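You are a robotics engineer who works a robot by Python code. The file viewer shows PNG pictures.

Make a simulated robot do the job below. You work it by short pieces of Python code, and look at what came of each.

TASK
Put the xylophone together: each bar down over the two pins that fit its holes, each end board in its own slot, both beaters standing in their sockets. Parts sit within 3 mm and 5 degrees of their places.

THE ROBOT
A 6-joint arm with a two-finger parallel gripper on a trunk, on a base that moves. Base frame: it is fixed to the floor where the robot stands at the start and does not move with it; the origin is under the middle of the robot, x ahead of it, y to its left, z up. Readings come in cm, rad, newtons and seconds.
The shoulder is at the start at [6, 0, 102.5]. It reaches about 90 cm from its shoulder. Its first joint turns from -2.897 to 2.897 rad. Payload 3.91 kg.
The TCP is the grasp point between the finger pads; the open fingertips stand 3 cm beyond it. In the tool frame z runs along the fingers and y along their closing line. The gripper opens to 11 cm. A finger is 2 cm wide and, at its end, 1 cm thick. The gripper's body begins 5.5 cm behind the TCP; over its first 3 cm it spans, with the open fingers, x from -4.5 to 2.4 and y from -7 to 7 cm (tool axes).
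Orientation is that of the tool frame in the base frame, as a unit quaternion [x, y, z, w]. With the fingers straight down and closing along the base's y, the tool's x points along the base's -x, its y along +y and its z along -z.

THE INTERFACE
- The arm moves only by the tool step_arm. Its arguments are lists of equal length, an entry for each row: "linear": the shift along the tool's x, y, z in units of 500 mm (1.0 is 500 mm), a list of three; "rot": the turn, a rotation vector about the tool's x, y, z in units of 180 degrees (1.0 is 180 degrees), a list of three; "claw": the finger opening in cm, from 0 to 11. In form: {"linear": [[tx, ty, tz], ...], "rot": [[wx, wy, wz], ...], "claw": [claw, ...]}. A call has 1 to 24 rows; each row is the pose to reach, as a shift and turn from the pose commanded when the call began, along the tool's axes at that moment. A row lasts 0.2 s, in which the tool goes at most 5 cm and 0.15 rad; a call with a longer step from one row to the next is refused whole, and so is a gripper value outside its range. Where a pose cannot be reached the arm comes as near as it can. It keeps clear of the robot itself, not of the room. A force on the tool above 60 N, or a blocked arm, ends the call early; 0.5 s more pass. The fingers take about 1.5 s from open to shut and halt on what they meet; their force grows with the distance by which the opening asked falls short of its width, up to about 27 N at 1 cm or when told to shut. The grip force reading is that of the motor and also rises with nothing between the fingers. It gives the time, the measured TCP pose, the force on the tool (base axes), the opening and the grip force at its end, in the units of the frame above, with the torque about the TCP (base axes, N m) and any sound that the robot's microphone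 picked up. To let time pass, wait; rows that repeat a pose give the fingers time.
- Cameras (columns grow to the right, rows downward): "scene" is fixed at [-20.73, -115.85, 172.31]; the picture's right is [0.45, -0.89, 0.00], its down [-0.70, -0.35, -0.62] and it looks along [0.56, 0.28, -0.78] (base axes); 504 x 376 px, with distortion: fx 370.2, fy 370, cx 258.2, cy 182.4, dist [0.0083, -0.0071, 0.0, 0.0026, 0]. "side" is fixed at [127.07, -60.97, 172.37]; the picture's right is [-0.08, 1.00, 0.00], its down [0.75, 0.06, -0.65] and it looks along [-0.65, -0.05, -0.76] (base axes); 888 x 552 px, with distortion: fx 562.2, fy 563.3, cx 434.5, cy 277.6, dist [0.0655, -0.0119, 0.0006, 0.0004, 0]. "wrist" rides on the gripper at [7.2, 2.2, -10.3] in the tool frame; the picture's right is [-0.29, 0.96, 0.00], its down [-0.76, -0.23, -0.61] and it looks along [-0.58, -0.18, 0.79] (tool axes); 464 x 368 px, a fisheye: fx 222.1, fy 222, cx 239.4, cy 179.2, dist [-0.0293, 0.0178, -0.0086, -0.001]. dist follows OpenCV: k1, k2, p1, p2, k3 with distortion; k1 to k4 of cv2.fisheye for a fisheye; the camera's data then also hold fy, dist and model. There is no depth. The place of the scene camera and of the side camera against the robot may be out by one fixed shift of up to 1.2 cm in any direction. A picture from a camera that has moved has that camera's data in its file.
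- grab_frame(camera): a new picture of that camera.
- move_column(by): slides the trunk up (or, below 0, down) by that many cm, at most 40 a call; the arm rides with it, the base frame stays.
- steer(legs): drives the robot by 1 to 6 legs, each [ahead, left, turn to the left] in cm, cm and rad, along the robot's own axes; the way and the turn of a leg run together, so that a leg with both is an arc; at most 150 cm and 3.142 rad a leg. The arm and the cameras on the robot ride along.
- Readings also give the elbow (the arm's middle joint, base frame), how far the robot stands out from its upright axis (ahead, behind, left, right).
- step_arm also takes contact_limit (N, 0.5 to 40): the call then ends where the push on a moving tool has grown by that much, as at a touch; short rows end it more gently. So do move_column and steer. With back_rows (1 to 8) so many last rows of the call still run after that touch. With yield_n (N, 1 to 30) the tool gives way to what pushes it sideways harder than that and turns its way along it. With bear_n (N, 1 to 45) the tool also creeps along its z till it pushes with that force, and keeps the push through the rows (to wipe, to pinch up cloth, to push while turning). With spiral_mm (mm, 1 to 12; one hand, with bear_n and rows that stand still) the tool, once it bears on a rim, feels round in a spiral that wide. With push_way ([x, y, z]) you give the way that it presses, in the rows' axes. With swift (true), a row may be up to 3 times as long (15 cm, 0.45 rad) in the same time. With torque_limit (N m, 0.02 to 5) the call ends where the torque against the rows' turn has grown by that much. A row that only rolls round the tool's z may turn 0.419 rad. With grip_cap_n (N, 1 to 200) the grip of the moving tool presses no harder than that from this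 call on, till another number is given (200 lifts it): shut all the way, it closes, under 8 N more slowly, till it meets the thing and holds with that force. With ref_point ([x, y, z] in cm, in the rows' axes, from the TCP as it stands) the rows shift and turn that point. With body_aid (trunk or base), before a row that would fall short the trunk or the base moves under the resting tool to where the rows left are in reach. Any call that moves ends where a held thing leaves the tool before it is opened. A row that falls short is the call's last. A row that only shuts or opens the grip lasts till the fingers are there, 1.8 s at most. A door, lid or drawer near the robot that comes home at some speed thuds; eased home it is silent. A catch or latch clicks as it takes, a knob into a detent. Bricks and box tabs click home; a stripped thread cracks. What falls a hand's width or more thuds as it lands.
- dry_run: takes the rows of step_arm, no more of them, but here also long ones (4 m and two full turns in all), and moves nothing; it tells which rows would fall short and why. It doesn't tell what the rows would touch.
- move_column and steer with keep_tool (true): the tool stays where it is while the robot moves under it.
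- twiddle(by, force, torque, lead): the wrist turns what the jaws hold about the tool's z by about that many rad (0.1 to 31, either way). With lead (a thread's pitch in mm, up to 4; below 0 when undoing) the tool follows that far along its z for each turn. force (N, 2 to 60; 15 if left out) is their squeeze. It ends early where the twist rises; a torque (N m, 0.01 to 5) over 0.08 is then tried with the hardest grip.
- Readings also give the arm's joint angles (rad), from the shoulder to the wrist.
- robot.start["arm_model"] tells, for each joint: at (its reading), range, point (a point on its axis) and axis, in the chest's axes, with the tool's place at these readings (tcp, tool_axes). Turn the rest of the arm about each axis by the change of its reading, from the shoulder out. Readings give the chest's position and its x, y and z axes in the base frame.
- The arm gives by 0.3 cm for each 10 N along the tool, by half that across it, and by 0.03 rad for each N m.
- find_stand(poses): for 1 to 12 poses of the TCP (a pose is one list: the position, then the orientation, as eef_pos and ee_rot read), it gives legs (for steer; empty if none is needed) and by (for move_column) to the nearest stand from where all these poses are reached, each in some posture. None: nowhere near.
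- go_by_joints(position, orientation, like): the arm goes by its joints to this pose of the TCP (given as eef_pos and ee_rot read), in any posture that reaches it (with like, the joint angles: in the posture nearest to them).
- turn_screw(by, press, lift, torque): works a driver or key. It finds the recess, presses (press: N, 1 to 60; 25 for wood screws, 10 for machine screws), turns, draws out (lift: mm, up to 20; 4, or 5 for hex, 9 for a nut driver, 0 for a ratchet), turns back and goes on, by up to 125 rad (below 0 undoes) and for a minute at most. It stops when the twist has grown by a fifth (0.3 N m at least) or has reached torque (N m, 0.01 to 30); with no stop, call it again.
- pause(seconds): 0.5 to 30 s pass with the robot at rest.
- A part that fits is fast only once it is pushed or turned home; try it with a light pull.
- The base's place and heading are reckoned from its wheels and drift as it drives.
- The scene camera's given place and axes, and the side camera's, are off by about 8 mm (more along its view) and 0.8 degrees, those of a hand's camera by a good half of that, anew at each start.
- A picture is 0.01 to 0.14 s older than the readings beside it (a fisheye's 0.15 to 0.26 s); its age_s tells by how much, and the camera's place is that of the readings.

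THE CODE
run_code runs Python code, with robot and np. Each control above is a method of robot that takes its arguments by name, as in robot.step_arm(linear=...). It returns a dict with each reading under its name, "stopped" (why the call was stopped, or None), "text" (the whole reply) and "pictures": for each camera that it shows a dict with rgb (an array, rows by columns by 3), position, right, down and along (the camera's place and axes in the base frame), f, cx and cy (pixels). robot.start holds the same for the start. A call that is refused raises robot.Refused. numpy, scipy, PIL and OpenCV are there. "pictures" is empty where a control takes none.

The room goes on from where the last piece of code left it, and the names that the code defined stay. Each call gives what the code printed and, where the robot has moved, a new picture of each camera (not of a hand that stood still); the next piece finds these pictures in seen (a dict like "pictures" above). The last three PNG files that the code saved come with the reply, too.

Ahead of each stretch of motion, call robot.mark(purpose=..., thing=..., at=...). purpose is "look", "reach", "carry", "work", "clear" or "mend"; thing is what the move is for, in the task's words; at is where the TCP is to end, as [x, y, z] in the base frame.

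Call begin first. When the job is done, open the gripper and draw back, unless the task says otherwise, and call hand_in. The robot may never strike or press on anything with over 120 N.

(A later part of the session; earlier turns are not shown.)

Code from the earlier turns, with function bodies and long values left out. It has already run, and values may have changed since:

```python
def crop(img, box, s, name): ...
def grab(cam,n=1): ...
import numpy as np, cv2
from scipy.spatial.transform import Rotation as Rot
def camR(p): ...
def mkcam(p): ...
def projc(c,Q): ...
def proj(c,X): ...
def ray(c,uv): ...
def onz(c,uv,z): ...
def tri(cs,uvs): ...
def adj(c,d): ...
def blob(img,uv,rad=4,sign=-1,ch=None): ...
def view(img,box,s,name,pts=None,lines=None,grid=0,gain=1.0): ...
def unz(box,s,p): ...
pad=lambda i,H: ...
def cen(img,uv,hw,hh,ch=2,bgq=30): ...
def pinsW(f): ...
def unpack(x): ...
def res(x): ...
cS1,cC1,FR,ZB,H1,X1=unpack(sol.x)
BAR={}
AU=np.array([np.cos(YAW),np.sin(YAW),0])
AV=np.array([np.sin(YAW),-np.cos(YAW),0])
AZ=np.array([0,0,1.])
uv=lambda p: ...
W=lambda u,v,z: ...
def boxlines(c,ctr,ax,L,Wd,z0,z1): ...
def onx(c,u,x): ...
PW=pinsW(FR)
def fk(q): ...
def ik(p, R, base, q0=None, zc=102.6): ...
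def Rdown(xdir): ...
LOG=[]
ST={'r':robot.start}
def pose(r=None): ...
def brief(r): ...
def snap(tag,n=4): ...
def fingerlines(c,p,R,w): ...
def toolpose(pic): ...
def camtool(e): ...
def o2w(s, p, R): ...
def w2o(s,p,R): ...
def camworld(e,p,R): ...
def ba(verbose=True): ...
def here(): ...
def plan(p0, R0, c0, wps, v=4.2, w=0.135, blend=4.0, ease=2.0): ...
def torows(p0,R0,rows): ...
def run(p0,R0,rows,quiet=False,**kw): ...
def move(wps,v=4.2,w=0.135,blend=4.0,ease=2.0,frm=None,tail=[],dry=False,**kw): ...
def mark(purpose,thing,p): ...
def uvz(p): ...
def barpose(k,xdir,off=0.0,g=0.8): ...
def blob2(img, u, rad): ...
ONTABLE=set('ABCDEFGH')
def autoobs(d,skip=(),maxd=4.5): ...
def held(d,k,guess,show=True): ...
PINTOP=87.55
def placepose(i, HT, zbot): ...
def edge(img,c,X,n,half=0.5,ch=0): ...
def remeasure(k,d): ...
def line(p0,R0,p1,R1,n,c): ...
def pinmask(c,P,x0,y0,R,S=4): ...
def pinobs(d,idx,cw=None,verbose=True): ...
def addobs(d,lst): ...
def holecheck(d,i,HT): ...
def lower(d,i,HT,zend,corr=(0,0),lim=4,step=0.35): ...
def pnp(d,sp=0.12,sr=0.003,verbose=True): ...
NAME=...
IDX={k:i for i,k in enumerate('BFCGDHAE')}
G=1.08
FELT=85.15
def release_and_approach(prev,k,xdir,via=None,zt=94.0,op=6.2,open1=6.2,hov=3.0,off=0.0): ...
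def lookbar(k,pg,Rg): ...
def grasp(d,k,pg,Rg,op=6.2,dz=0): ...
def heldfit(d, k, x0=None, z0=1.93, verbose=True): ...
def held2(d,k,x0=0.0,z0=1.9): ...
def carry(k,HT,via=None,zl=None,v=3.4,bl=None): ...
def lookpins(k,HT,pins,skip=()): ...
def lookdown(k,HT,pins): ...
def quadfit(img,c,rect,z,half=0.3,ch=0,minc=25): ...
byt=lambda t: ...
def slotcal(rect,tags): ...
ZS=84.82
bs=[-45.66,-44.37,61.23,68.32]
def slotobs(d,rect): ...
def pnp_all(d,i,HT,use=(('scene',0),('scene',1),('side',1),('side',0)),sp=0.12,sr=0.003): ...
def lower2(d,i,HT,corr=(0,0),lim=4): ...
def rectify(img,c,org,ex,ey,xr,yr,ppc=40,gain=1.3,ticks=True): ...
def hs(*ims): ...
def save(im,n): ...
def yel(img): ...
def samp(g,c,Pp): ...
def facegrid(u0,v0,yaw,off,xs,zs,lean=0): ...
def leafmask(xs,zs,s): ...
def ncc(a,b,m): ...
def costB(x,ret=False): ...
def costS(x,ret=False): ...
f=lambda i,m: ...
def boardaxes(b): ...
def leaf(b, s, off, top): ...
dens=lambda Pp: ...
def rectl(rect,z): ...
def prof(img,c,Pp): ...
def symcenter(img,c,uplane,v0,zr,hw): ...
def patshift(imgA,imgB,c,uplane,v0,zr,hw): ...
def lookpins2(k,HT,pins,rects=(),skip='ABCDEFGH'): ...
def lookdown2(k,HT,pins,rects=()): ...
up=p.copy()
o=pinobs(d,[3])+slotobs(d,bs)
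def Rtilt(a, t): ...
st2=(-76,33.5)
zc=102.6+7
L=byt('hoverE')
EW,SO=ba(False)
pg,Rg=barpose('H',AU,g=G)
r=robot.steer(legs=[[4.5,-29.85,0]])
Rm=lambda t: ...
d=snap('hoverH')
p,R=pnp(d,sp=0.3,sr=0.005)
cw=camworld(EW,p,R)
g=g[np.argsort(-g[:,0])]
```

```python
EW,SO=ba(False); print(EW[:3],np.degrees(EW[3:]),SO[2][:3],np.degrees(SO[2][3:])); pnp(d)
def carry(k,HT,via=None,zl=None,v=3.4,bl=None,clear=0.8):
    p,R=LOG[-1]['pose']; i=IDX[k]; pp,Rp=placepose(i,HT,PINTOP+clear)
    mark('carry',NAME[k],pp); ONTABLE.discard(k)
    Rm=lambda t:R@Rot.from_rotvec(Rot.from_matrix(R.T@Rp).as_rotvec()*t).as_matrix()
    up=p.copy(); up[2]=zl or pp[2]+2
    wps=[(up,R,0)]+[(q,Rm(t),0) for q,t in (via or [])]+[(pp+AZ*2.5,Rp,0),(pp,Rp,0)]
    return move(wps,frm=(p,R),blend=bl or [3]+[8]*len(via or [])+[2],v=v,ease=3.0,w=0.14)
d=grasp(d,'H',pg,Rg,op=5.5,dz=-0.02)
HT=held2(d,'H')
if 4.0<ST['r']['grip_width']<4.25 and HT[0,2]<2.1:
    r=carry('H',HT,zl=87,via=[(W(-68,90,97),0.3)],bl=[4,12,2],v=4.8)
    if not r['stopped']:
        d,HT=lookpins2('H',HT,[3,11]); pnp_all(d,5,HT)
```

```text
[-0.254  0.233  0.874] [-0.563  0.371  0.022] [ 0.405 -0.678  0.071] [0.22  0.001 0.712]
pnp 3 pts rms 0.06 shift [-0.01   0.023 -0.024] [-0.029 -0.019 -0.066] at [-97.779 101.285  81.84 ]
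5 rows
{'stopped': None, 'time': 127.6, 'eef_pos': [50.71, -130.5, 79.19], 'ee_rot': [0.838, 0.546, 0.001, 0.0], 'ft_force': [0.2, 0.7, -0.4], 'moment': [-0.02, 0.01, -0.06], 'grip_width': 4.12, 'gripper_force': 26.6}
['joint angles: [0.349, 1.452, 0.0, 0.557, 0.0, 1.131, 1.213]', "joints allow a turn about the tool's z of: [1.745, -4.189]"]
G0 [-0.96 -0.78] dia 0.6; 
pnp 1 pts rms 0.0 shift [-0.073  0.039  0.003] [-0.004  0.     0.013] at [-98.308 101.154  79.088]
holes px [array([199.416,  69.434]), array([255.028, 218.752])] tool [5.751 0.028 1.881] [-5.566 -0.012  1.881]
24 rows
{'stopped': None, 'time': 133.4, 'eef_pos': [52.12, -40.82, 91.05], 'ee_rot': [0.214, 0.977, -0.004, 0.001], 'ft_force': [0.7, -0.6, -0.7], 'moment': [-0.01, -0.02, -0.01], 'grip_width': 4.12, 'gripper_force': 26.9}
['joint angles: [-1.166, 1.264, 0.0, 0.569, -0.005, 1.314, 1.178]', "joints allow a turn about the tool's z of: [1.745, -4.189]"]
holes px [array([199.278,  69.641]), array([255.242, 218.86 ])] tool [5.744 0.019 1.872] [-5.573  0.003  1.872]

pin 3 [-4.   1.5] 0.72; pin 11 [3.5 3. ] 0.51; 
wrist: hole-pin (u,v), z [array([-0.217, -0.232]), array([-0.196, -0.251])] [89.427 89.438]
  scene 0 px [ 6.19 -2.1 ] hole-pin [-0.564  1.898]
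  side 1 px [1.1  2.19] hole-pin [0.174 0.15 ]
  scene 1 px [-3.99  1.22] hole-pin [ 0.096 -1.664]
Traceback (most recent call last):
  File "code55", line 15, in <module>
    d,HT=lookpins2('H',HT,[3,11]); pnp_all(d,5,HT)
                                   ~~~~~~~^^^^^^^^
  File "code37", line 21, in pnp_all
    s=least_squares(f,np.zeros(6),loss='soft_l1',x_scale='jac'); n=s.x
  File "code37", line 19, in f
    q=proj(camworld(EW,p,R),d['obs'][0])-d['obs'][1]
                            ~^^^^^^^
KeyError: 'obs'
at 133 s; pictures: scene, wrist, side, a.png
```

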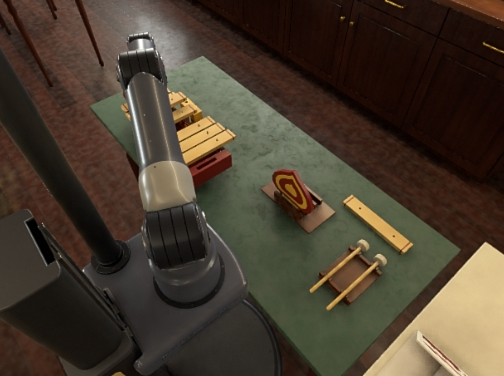

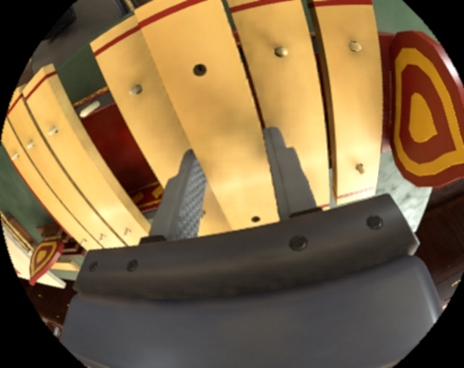

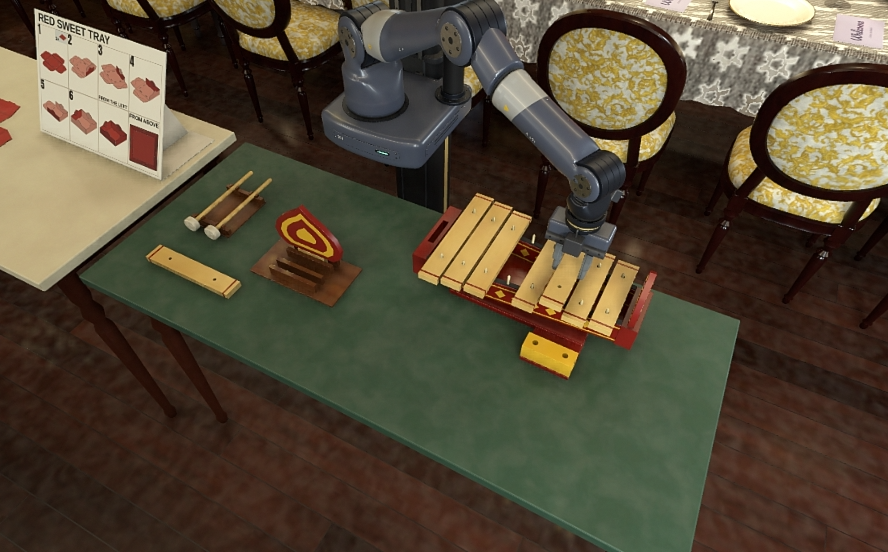

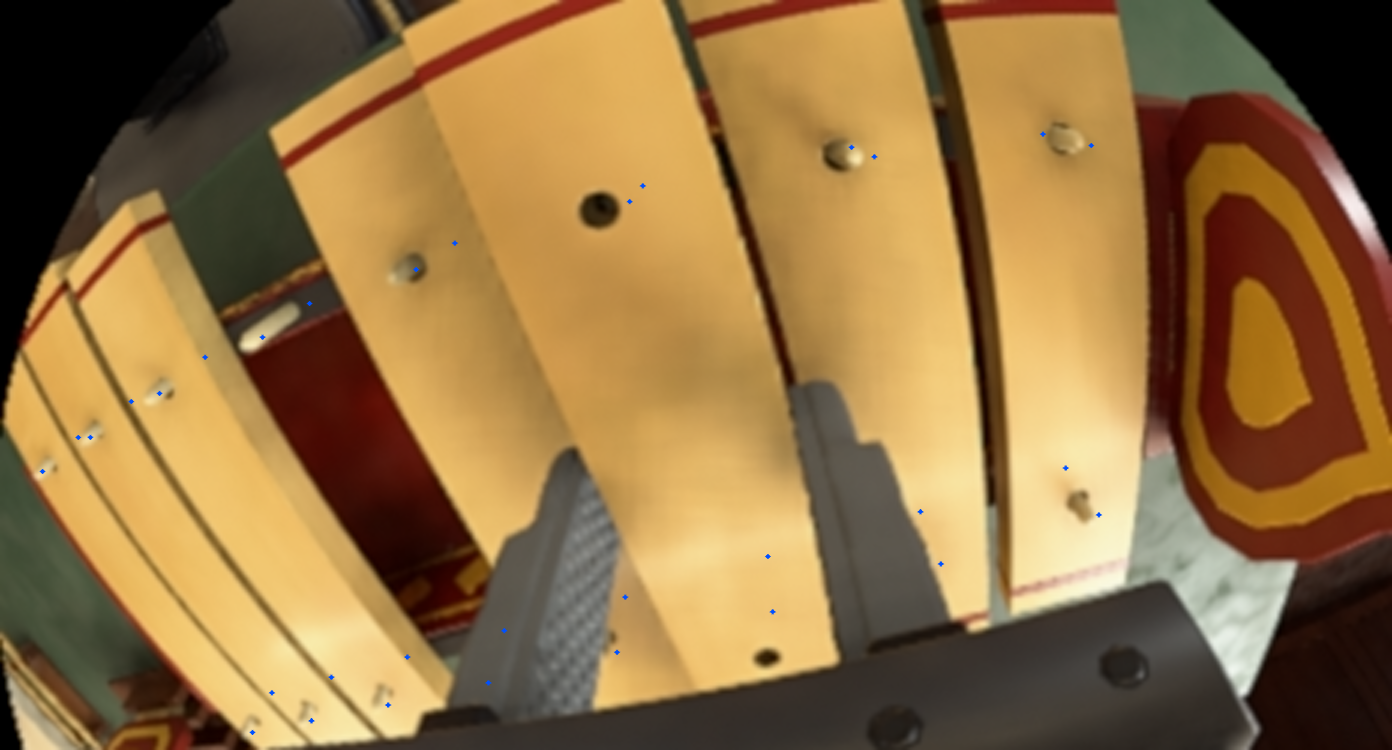

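```python
tips0={0:(38,473),1:(80,441),2:(146,398),3:(243,348),4:(391,277),6:(853,159),7:(1079,144),15:(1085,517),10:(375,704),9:(301,720)}
d['obs']=(np.array([np.r_[PW[i][:2],PINTOP-0.1] for i in tips0]),np.array([unz((0,0),3,u) for u in tips0.values()]))
pnp(d,sp=0.4,sr=0.005); cw=camworld(EW,*d['pose']); print((proj(cw,d['obs'][0])-d['obs'][1]).T)
def pinoutline(c,i,z0):
    t=np.linspace(0,2*np.pi,20,endpoint=False); pts=[]; P=PW[i]
    for z,rd in ((z0,0.24),(PINTOP-0.35,0.24),(PINTOP,0.12)): pts.append(np.c_[P[0]+rd*np.cos(t),P[1]+rd*np.sin(t),np.full(20,z)])
    h=cv2.convexHull(proj(c,np.vstack(pts)).astype(np.float32))[:,0]; return np.vstack([h,h[:1]])
def pinsheet(d,idx,free=(),name='a.png'):
    cw=camworld(EW,*d['pose']); A=[];B=[]
    for i in idx:
        u=proj(cw,PW[i]+AZ*(0 if i in free else 0.6))[0]; box=(int(u[0])-12,int(u[1])-11,int(u[0])+13,int(u[1])+12)
        a=view(d['wrist']['f32'],box,10,None,lines=[pinoutline(cw,i,FELT if i in free else 86.43)]); b=view(d['wrist']['f32'],box,10,None)
        A.append(a);B.append(b)
    save(np.vstack([hs(*A),hs(*B)]),name)
pinsheet(d,[2,3,4,6,7,15,10],free=(3,))
holecheck(d,5,HT)
view(d['side']['f32'],(500,235,620,330),10,'b.png',gain=1.1,pts=proj(cS1,d['pose'][0]+HT@d['pose'][1].T))
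```

```text
pnp 10 pts rms 0.52 shift [ 0.516  0.057 -0.315] [-0.58  -0.443  0.116] at [-15.877  64.705  90.989]
[[-1.108  0.002 -0.13   0.204  0.166 -0.382 -0.232  0.354  0.224  0.105]
 [ 0.255 -0.017  0.166 -1.415 -0.146 -0.265  0.259  1.206  0.186 -0.233]]
wrist: hole-pin (u,v), z [array([ 0.275, -0.153]), array([ 0.32 , -0.174])] [89.047 89.185]
  scene 0 px [ 6.41 -1.77] hole-pin [-0.271  1.96 ]
  side 1 px [-1.13  0.03] hole-pin [ 0.137 -0.065]
  scene 1 px [-3.55  1.46] hole-pin [ 0.402 -1.539]
at 133 s; pictures: a.png, b.png
```

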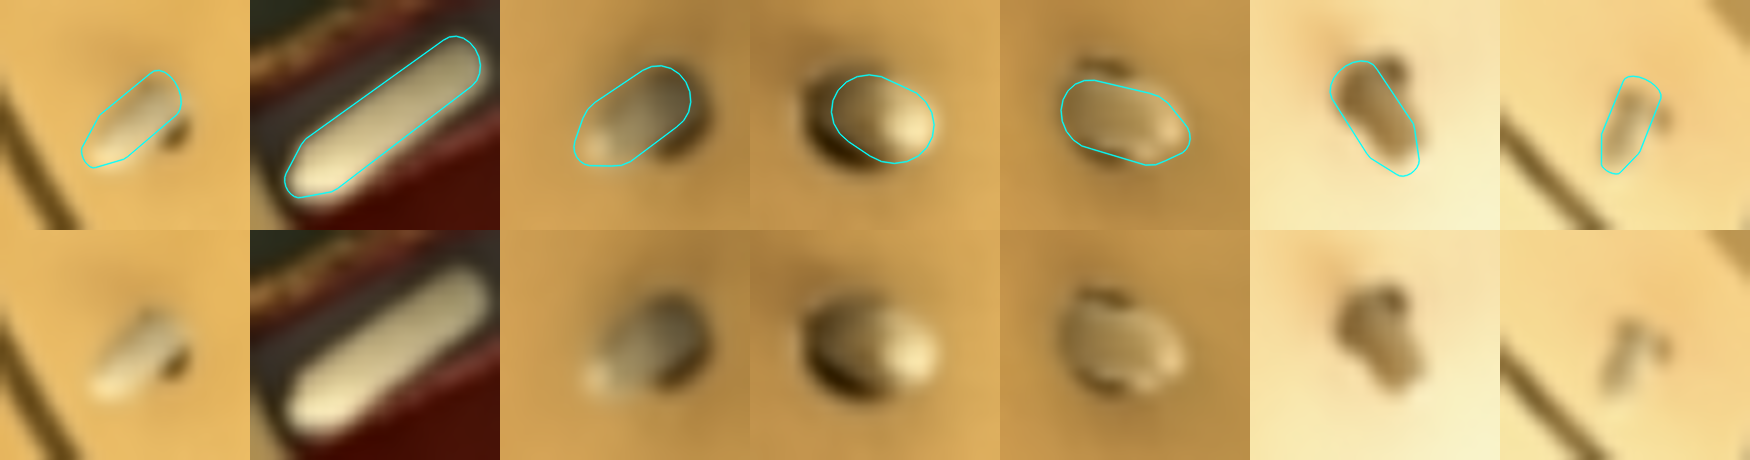

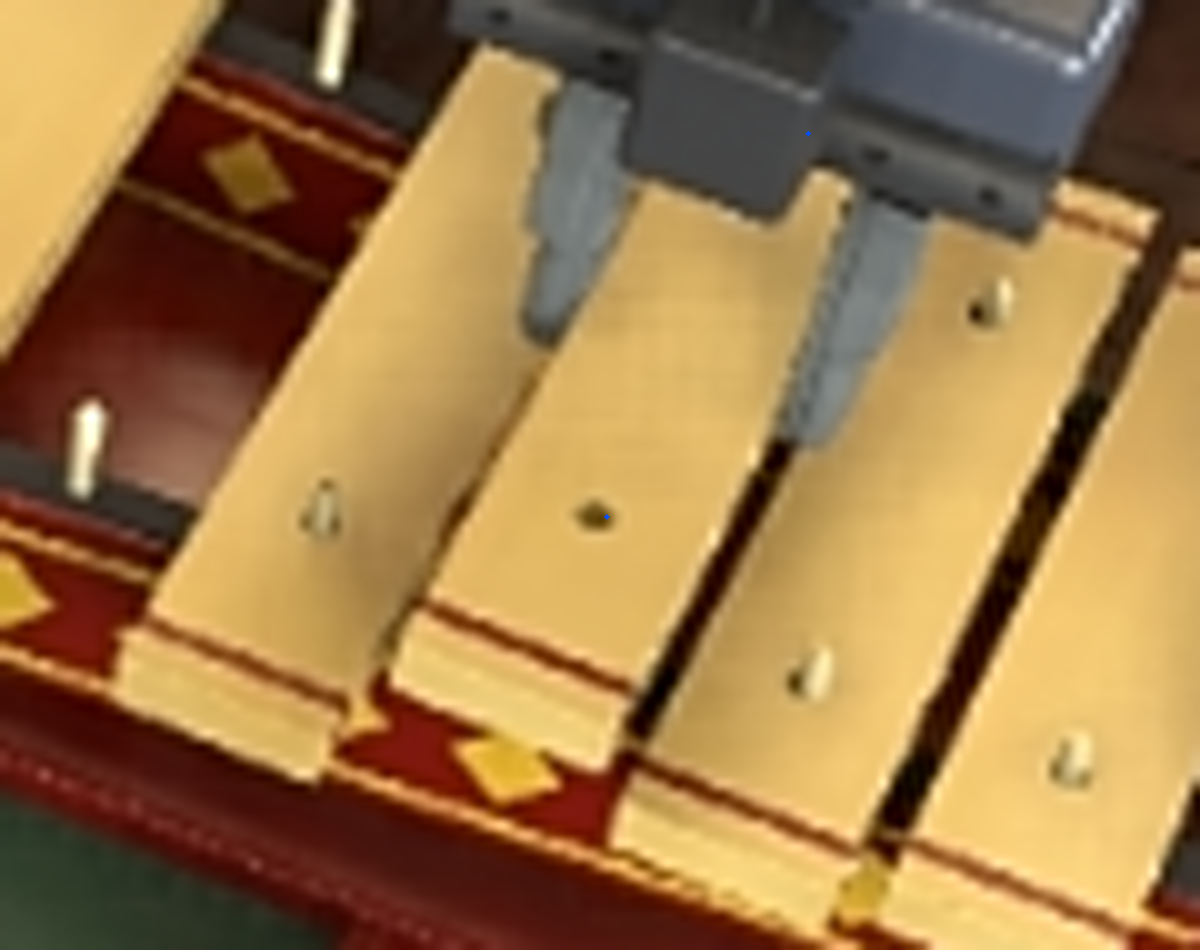

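```python
cw=camworld(EW,*d['pose'])
man={2:(0.5,0.3),4:(0.3,0.2),6:(0.2,0.0),7:(-0.3,0.0),15:(0.1,-0.4),10:(-0.1,-0.3)}
o=[(PW[i]+AZ*0.6,proj(cw,PW[i]+AZ*0.6)[0]+np.array(s)) for i,s in man.items()]+pinobs(d,[3],cw)
d['obs']=(np.array([a for a,b in o]),np.array([b for a,b in o]))
print('reading tilt',uvz(toolpose(d['wrist'])[1][:,2]))
SO[2][3:5]=SO[1][3:5]
pnp(d,sp=0.4,sr=0.003); holecheck(d,5,HT)
pnp_all(d,5,HT,use=(('side',1),),sp=0.4); p,R=d['pose']; print('tilt',uvz(R[:,2]),'x',uvz(R[:,0]))
S8=grab('side',10)
zt=(p+HT@R.T)[:,2].mean()
a=rectify(S8['f32'],cS1,AZ*zt,AU,-AV,(-21,-11),(-78,-58),50,1.15)
for u in (-16.19-2.1,-16.19,-16.19+2.1): cv2.line(a,(int((u+21)*50),0),(int((u+21)*50),a.shape[0]),(0,255,255),1)
cw=camworld(EW,p,R)
b=rectify(d['wrist']['f32'],cw,AZ*zt,AU,-AV,(-21,-11),(-75,-55),50,1.15)
for u in (-16.19-2.1,-16.19,-16.19+2.1): cv2.line(b,(int((u+21)*50),0),(int((u+21)*50),a.shape[0]),(0,255,255),1)
save(hs(a,b),'a.png'); pinsheet(d,[2,3,4,6,7,15,10],free=(3,),name='b.png')
print(uv(PW[5]),uv(PW[13]))
```

```text
pin 3 [0.5 0.5] 0.96; 
reading tilt [-0.008  0.003 -1.   ]
pnp 7 pts rms 0.28 shift [ 0.466  0.061 -0.213] [-0.13  -0.293  0.031] at [-15.907  64.707  91.013]
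wrist: hole-pin (u,v), z [array([ 0.26 , -0.162]), array([ 0.287, -0.181])] [89.102 89.18 ]
  scene 0 px [ 6.45 -1.68] hole-pin [-0.337  1.938]
  side 1 px [-0.98  0.1 ] hole-pin [ 0.137 -0.07 ]
  scene 1 px [-3.58  1.39] hole-pin [ 0.408 -1.536]
all: res [-0.4 -0.1  0.8 -0.3 -0.3 -0.  -0.2 -0.4  0.5  0.7  0.9  3.2 -0.  -0.8  4.5 -0.1] [('side', 1)] shift [ 0.457  0.072 -0.223] [-0.042 -0.198  0.017]
hole-pin [array([ 0.253, -0.155]), array([ 0.278, -0.174])] [89.105 89.158]
tilt [-0.007  0.005 -1.   ] x [-0.004 -1.    -0.005]
[-16.185  59.137] [-16.185  70.474]
at 133 s; pictures: a.png, b.png
```

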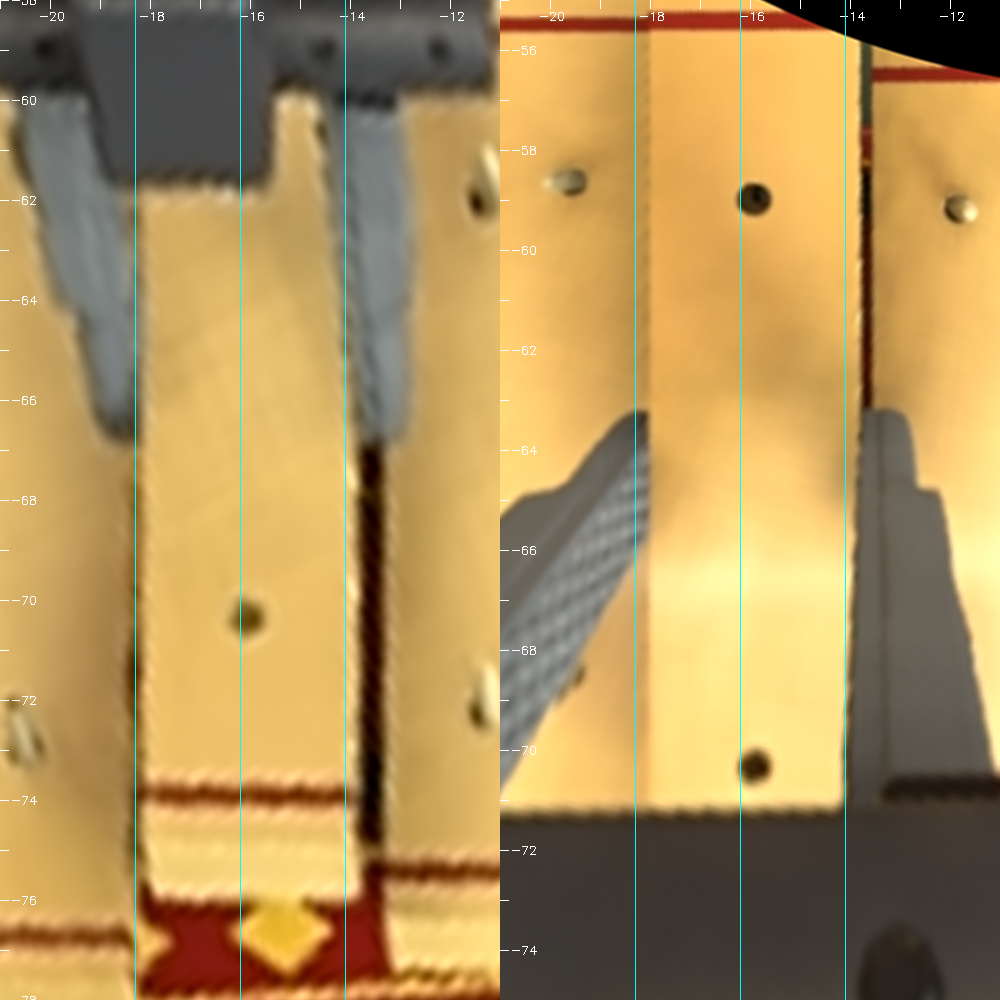

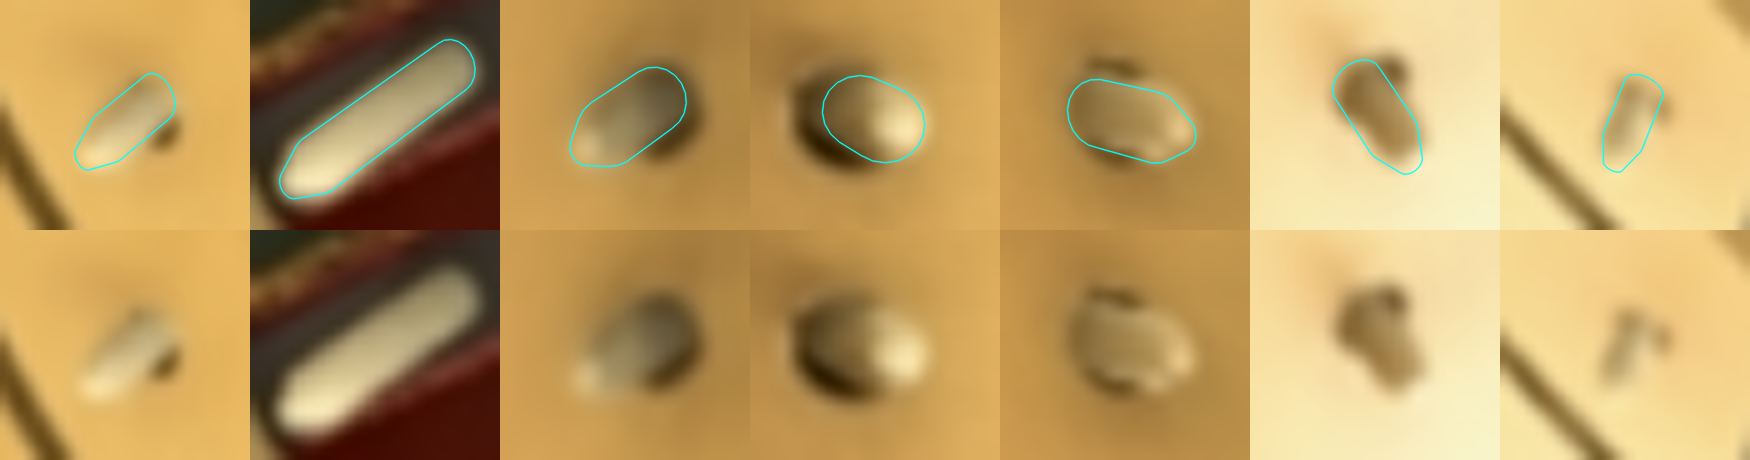

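```python
def lower2(d,i,HT,corr=(0,0),lim=4,zend=89.66):
    p,R=d['pose']; pt,Rt=placepose(i,HT,PINTOP+0.3); pt=pt+W(corr[0],corr[1],0); pt[2]=min(pt[2],p[2])
    pe=pt.copy(); pe[2]=zend
    rows=line(p,R,pt,Rt,2,0)+line(pt,Rt,pe,Rt,int(np.ceil((pt[2]-pe[2])/0.22)),0)
    return run(p,R,rows,contact_limit=lim)
EW_,SO_=ba(False); print(SO_[2][:3],np.degrees(SO_[2][3:])); SO[2]=SO_[2]
pnp_all(d,5,HT,use=(('side',1),),sp=0.4)
r=lower2(d,5,HT,corr=(0.05,-0.03))
d=lookdown2('H',HT,[3])
```

```text
[ 0.55  -0.61  -0.149] [ 0.019 -0.091  0.585]
all: res [-0.4  0.   0.7 -0.3 -0.4 -0.1 -0.2 -0.5  0.5  0.6  1.   3.  -0.1 -0.7  4.5 -0.3] [('side', 1)] shift [ 0.338 -0.072 -0.016] [-0.058 -0.092  0.131]
hole-pin [array([ 0.255, -0.156]), array([ 0.277, -0.176])] [89.1   89.165]
8 rows
{'stopped': None, 'time': 135.4, 'eef_pos': [52.1, -41.15, 89.82], 'ee_rot': [0.214, 0.977, 0.001, 0.0], 'ft_force': [-0.1, 0.7, -0.6], 'moment': [0.05, 0.05, -0.03], 'grip_width': 4.12, 'gripper_force': 26.5}
['joint angles: [-1.161, 1.269, 0.0, 0.599, 0.002, 1.271, 1.171]', "joints allow a turn about the tool's z of: [1.745, -4.189]"]
pin 3 [ 0.5  -1.25] 0.92; 
pnp 1 pts rms 0.02 shift [-0.053  0.053  0.045] [-0.017  0.012  0.027] at [-16.366  64.93   89.773]
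bar top [87.895 87.907]
at 135 s; pictures: scene, wrist, side, a.png, b.png
```

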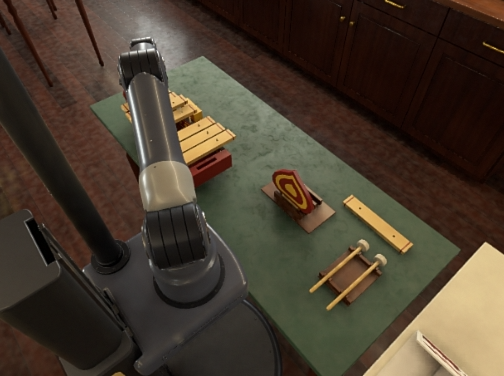

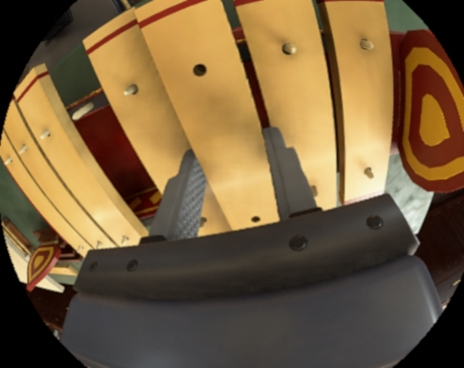

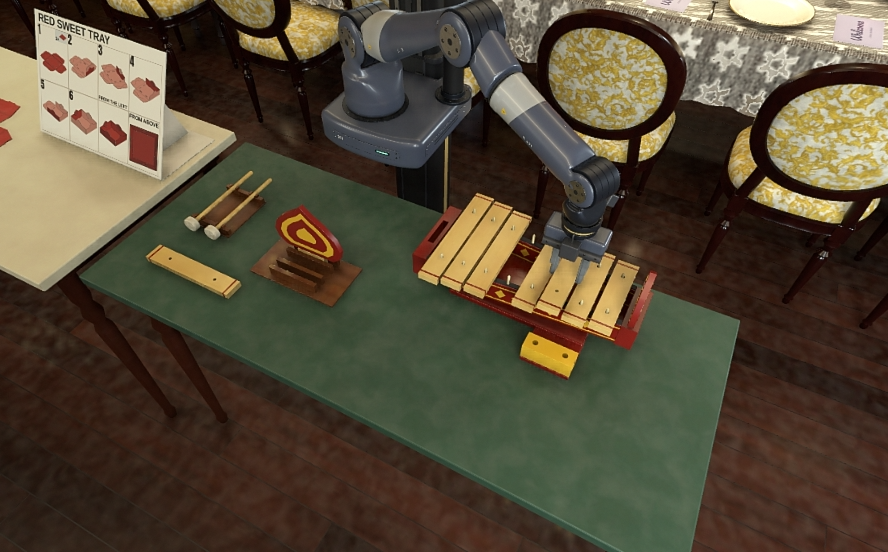

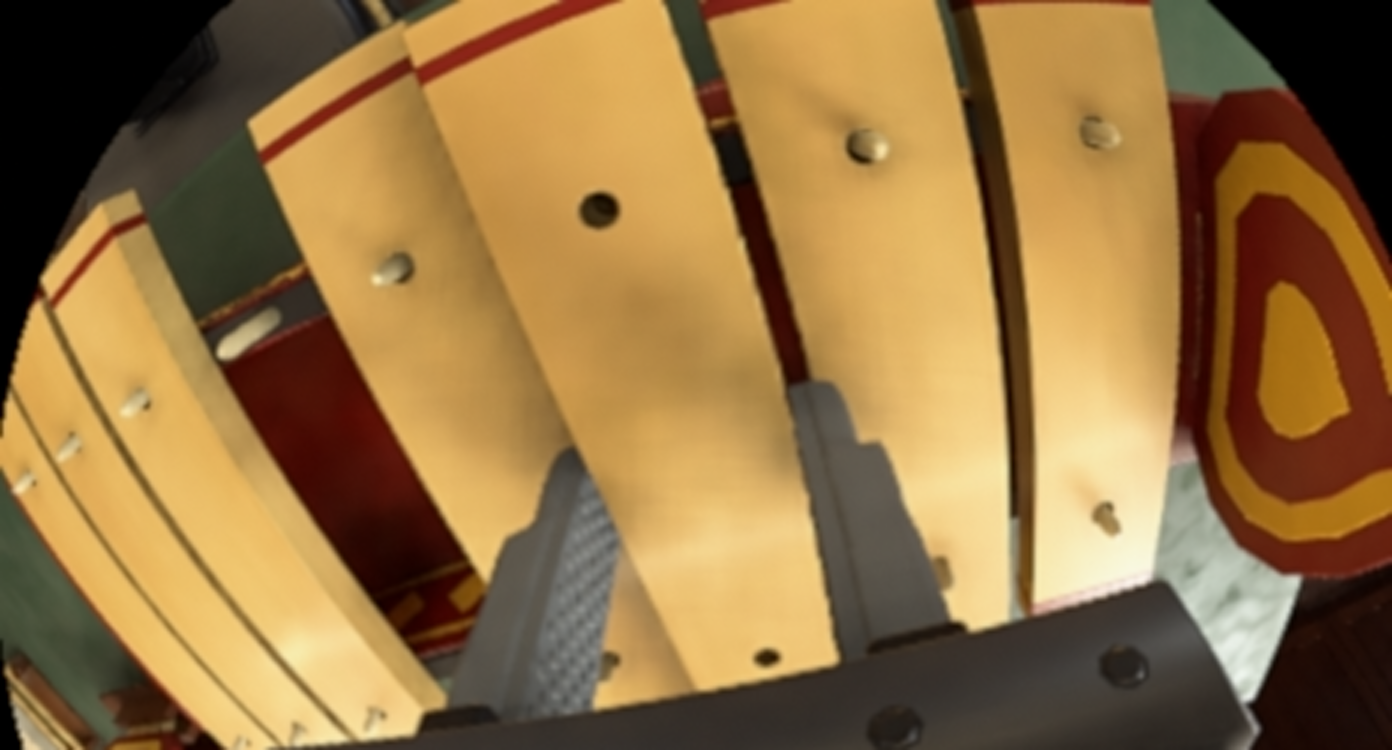

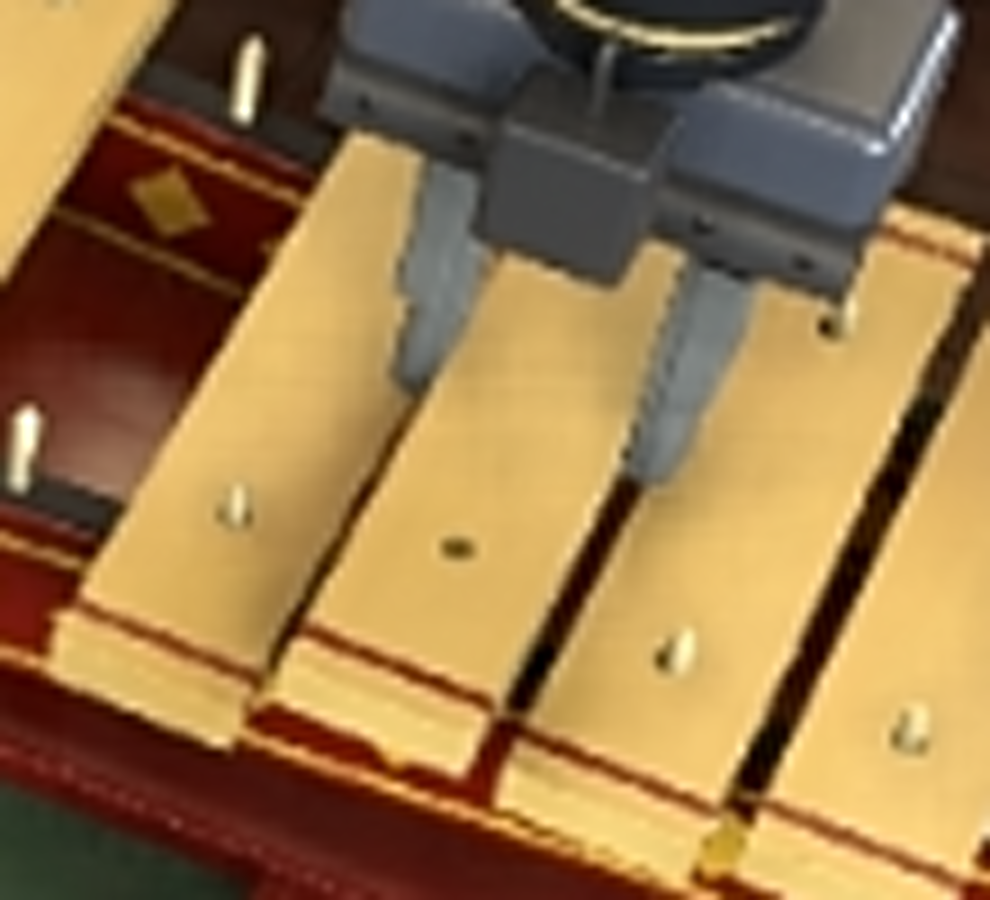

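```python
print(held2(d,'H',HT[:,0].mean(),HT[0,2]))
p,R=d['pose']; up=p.copy(); up[2]=95
mark('clear',NAME['H'],up)
run(p,R,[(p,R,5.4)])
d=snap('relH'); addobs(d,pinobs(d,[3])); p,R=pnp(d)
view(d['wrist']['f32'],(0,0,464,250),3,'a.png')
view(d['side']['f32'],(500,235,620,330),9,'b.png',gain=1.1)
```

```text
holes px [array([199.295,  69.664]), array([255.247, 218.845])] tool [5.742 0.019 1.875] [-5.575  0.003  1.875]
[[ 5.742  0.019  1.875]
 [-5.575  0.003  1.875]]
1 rows
{'stopped': None, 'time': 136.0, 'eef_pos': [52.16, -41.32, 89.68], 'ee_rot': [0.214, 0.977, 0.0, -0.001], 'ft_force': [0.2, 0.3, 0.6], 'moment': [0.03, 0.0, 0.01], 'grip_width': 5.42, 'gripper_force': 0.1}
['mean force: [-0.37, 0.39, 0.14]', 'joint angles: [-1.159, 1.271, 0.0, 0.597, 0.002, 1.271, 1.169]', "joints allow a turn about the tool's z of: [1.745, -4.189]"]
pin 3 [ 0.5 -1.5] 0.92; 
pnp 1 pts rms 0.02 shift [-0.059  0.067  0.049] [-0.017  0.012  0.032] at [-16.484  65.016  89.531]
at 136 s; pictures: scene, wrist, side, a.png, b.png
```

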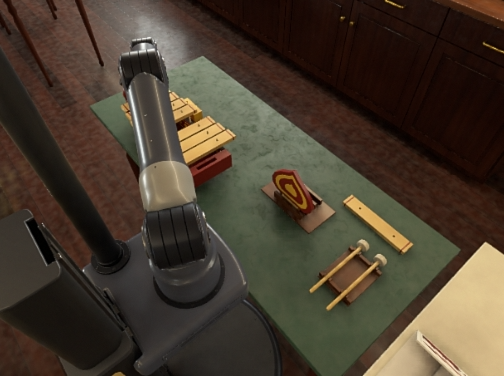

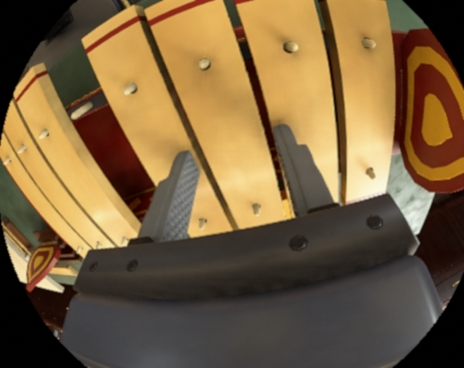

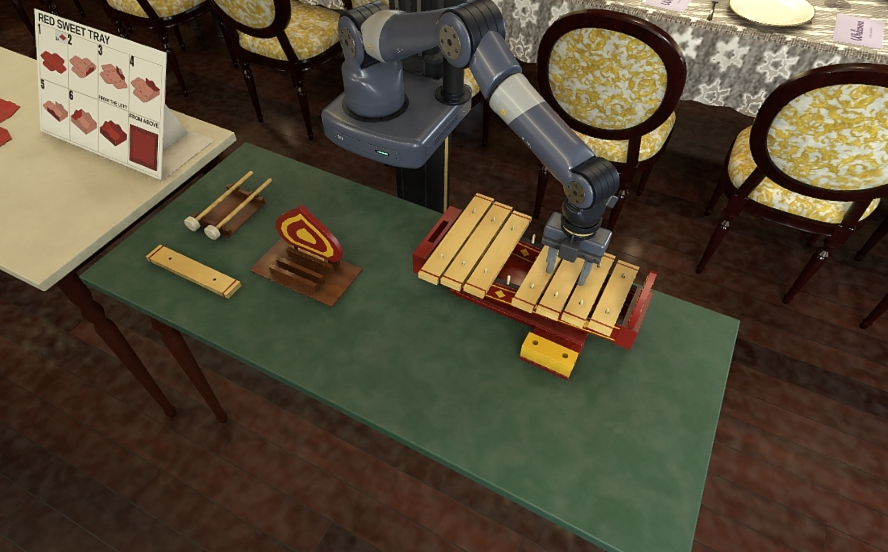

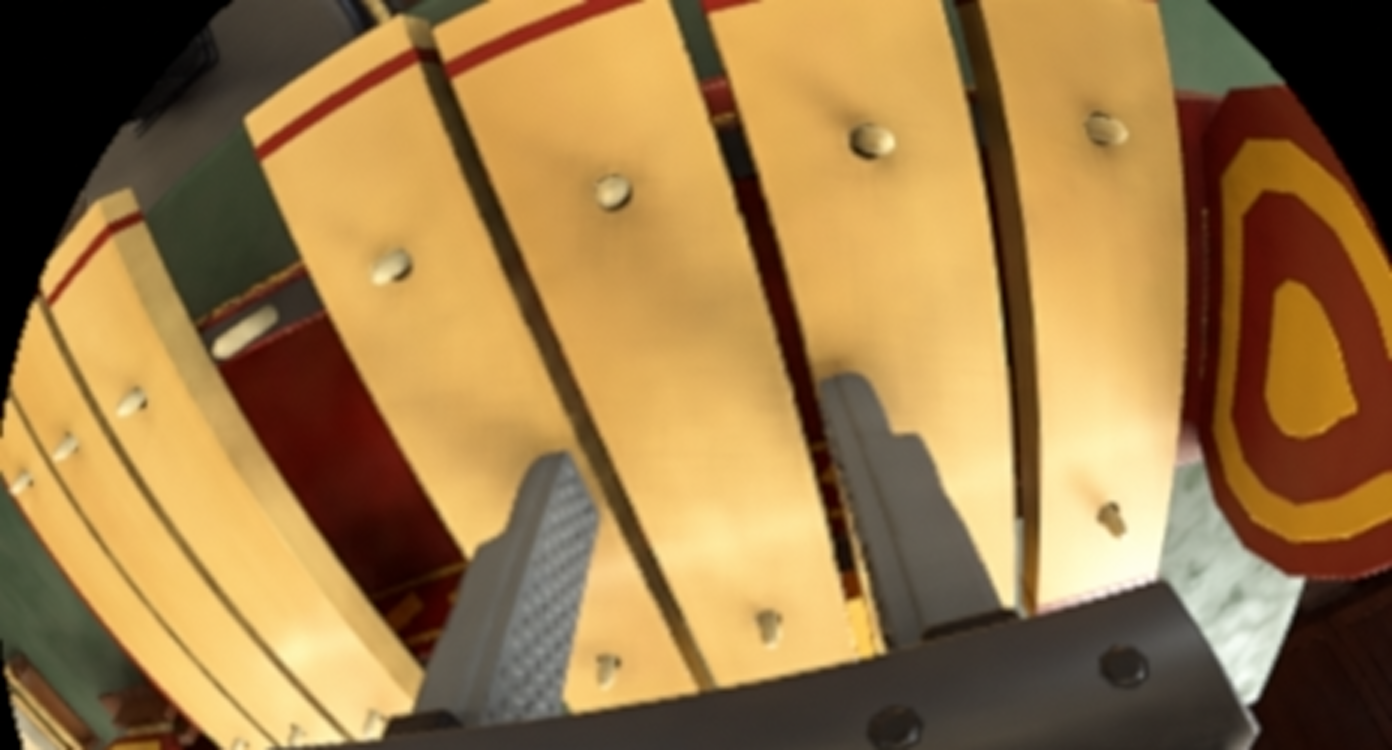

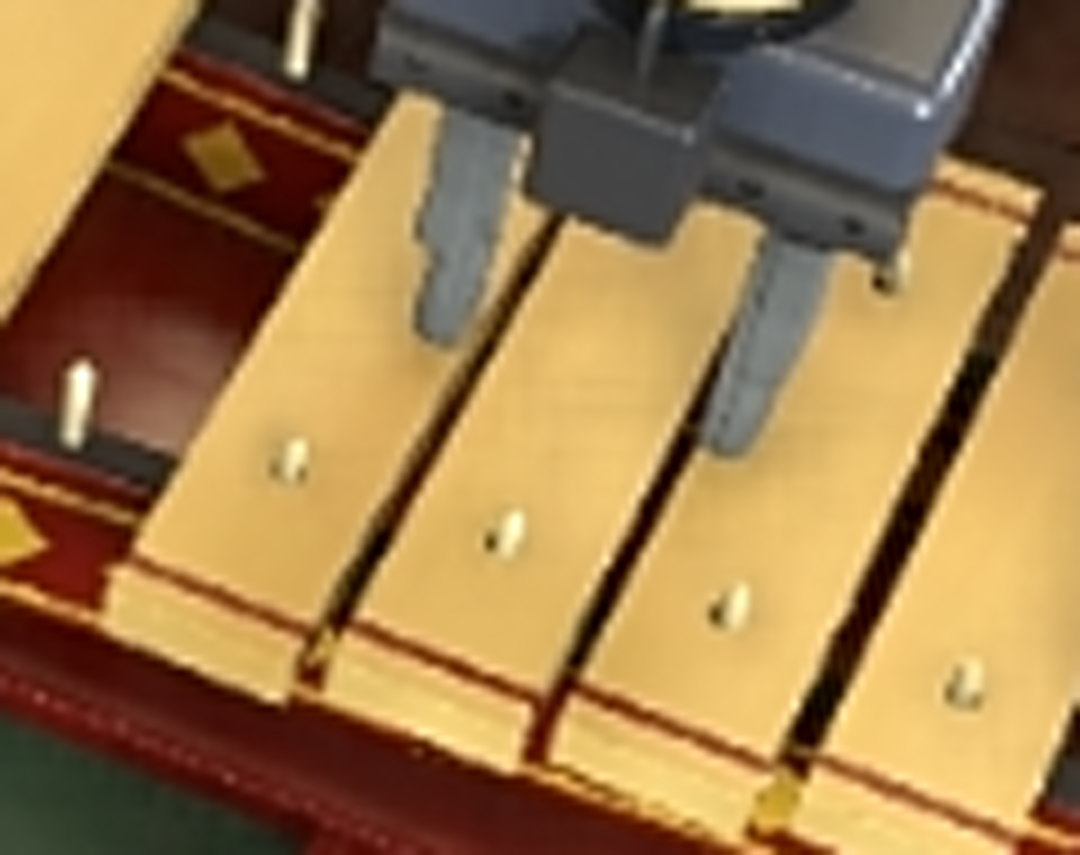

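```python
p,R=d['pose']; up=p.copy(); up[2]=94.5
pg,Rg=barpose('G',AU,g=G); mark('reach',NAME['G'],pg)
Rm=lambda t:R@Rot.from_rotvec(Rot.from_matrix(R.T@Rg).as_rotvec()*t).as_matrix()
move([(up,R,5.5),(W(-60,88,97),Rm(0.68),6.0),(pg+AZ*11,Rg,6.0),(pg+AZ*3,Rg,6.0)],frm=(p,R),blend=[2.5,12,4],v=4.8,w=0.142)
d=snap('hoverG'); autoobs(d,maxd=8); p,R=pnp(d,sp=0.25,sr=0.004); cw=camworld(EW,p,R)
g=np.array([R.T@(np.r_[q,ZB]-p) for q in BAR['G']]); g=g[np.argsort(-g[:,0])]; Hh=held(d,'G',g); print('model',g[0],g[1])
print('to go',uvz(pg-p),np.degrees(Rot.from_matrix(Rg@R.T).as_rotvec()))
```

```text
22 rows
{'stopped': None, 'time': 141.5, 'eef_pos': [47.52, -120.33, 82.31], 'ee_rot': [0.84, 0.542, -0.001, -0.003], 'ft_force': [0.5, -0.1, 0.2], 'moment': [0.0, -0.01, 0.04], 'grip_width': 5.91, 'gripper_force': 0.0}
['joint angles: [0.26, 1.159, 0.0, 1.112, 0.002, 0.873, 1.316]', "joints allow a turn about the tool's z of: [1.571, -4.189]"]
G0 [-1.62 -1.36] dia 0.57; G1 [-2.04 -0.68] dia 0.65; 
pnp 2 pts rms 0.01 shift [-0.08   0.121  0.125] [-0.022 -0.    -0.015] at [-90.443  94.002  82.202]
holes px [array([209.963,  50.852]), array([260.106, 197.447])] in tool [6.379 0.415 4.994] [-6.386  0.431  4.994]
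model [6.378 0.412 5.02 ] [-6.387  0.431  4.992]
to go [ 0.009  0.409 -3.087] [-0.173 -0.08   0.085]
at 142 s; pictures: scene, wrist, side
```

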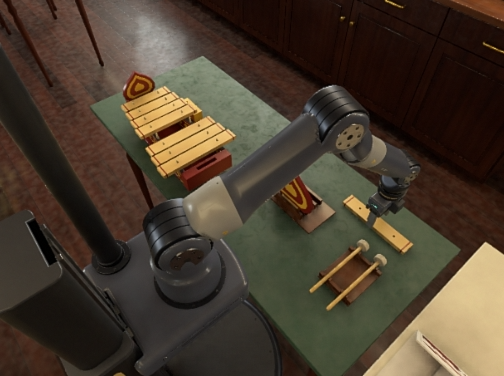

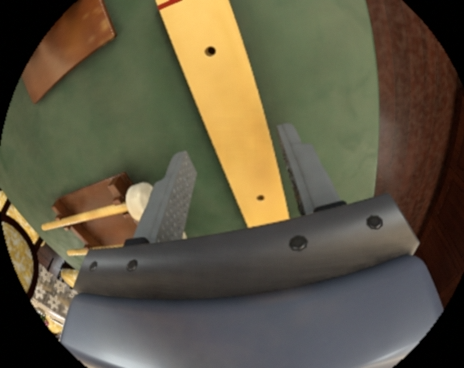

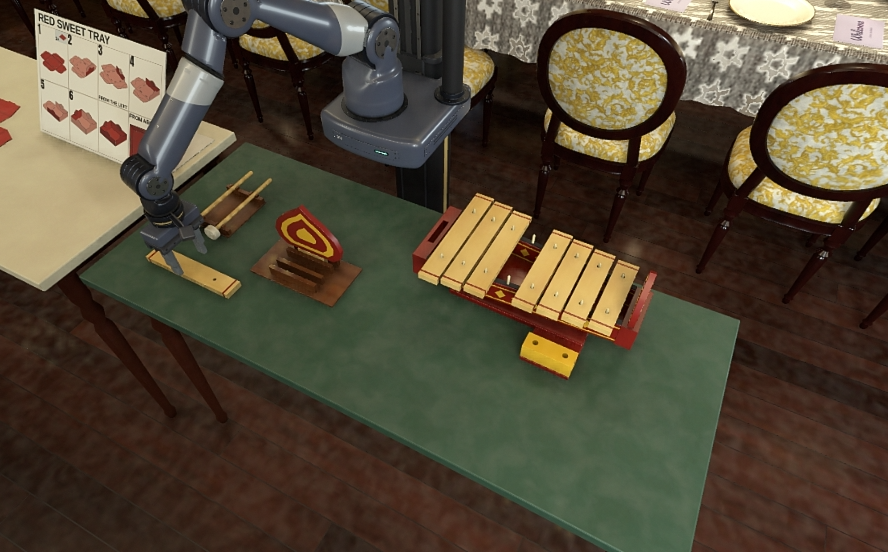

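```python
d=grasp(d,'G',pg,Rg,op=6.0,dz=0.0)
HT=held2(d,'G')
if 4.0<ST['r']['grip_width']<4.25 and HT[0,2]<2.1:
    r=carry('G',HT,zl=87,via=[(W(-66,91,97),0.25)],bl=[4,12,2],v=4.6)
    if not r['stopped']:
        d=snap('overG',6); HT=held2(d,'G',HT[:,0].mean(),HT[0,2]); pnp(d); holecheck(d,3,HT); cw=camworld(EW,*d['pose'])
        view(d['wrist']['f32'],(0,0,464,250),4,'a.png',pts=proj(cw,PW+AZ*1.15),lines=[proj(cw,rectl(bs,ZS))])
```

```text
5 rows
{'stopped': None, 'time': 143.6, 'eef_pos': [47.94, -120.57, 79.23], 'ee_rot': [0.841, 0.541, -0.002, 0.0], 'ft_force': [-0.1, -0.4, 0.0], 'moment': [-0.01, -0.01, -0.01], 'grip_width': 4.13, 'gripper_force': 26.7}
['joint angles: [0.255, 1.229, 0.0, 1.072, -0.005, 0.84, 1.326]', "joints allow a turn about the tool's z of: [1.571, -4.189]"]

holes px [array([195.856,  60.56 ]), None] tool [6.261 0.014 1.9  ] [-6.504 -0.045  1.9  ]
21 rows
{'stopped': None, 'time': 148.9, 'eef_pos': [47.89, -49.7, 91.5], 'ee_rot': [0.215, 0.977, -0.003, -0.001], 'ft_force': [0.4, 0.6, -0.7], 'moment': [0.0, -0.04, 0.03], 'grip_width': 4.13, 'gripper_force': 26.6}
['joint angles: [-1.101, 1.002, 0.0, 1.098, -0.003, 1.047, 1.115]', "joints allow a turn about the tool's z of: [1.745, -4.014]"]
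holes px [array([195.895,  60.834]), None] tool [6.247 0.011 1.9  ] [-6.519 -0.045  1.9  ]
wrist: hole-pin (u,v), z [array([-0.206, -0.01 ]), array([-0.262, -0.014])] [89.549 89.561]
  scene 0 px [ 2.59 -2.07] hole-pin [0.128 1.121]
  side 1 px [1.01 0.97] hole-pin [0.008 0.119]
  scene 1 px [-0.06 -0.02] hole-pin [-0.239 -0.023]
at 149 s; pictures: scene, wrist, side, a.png
```

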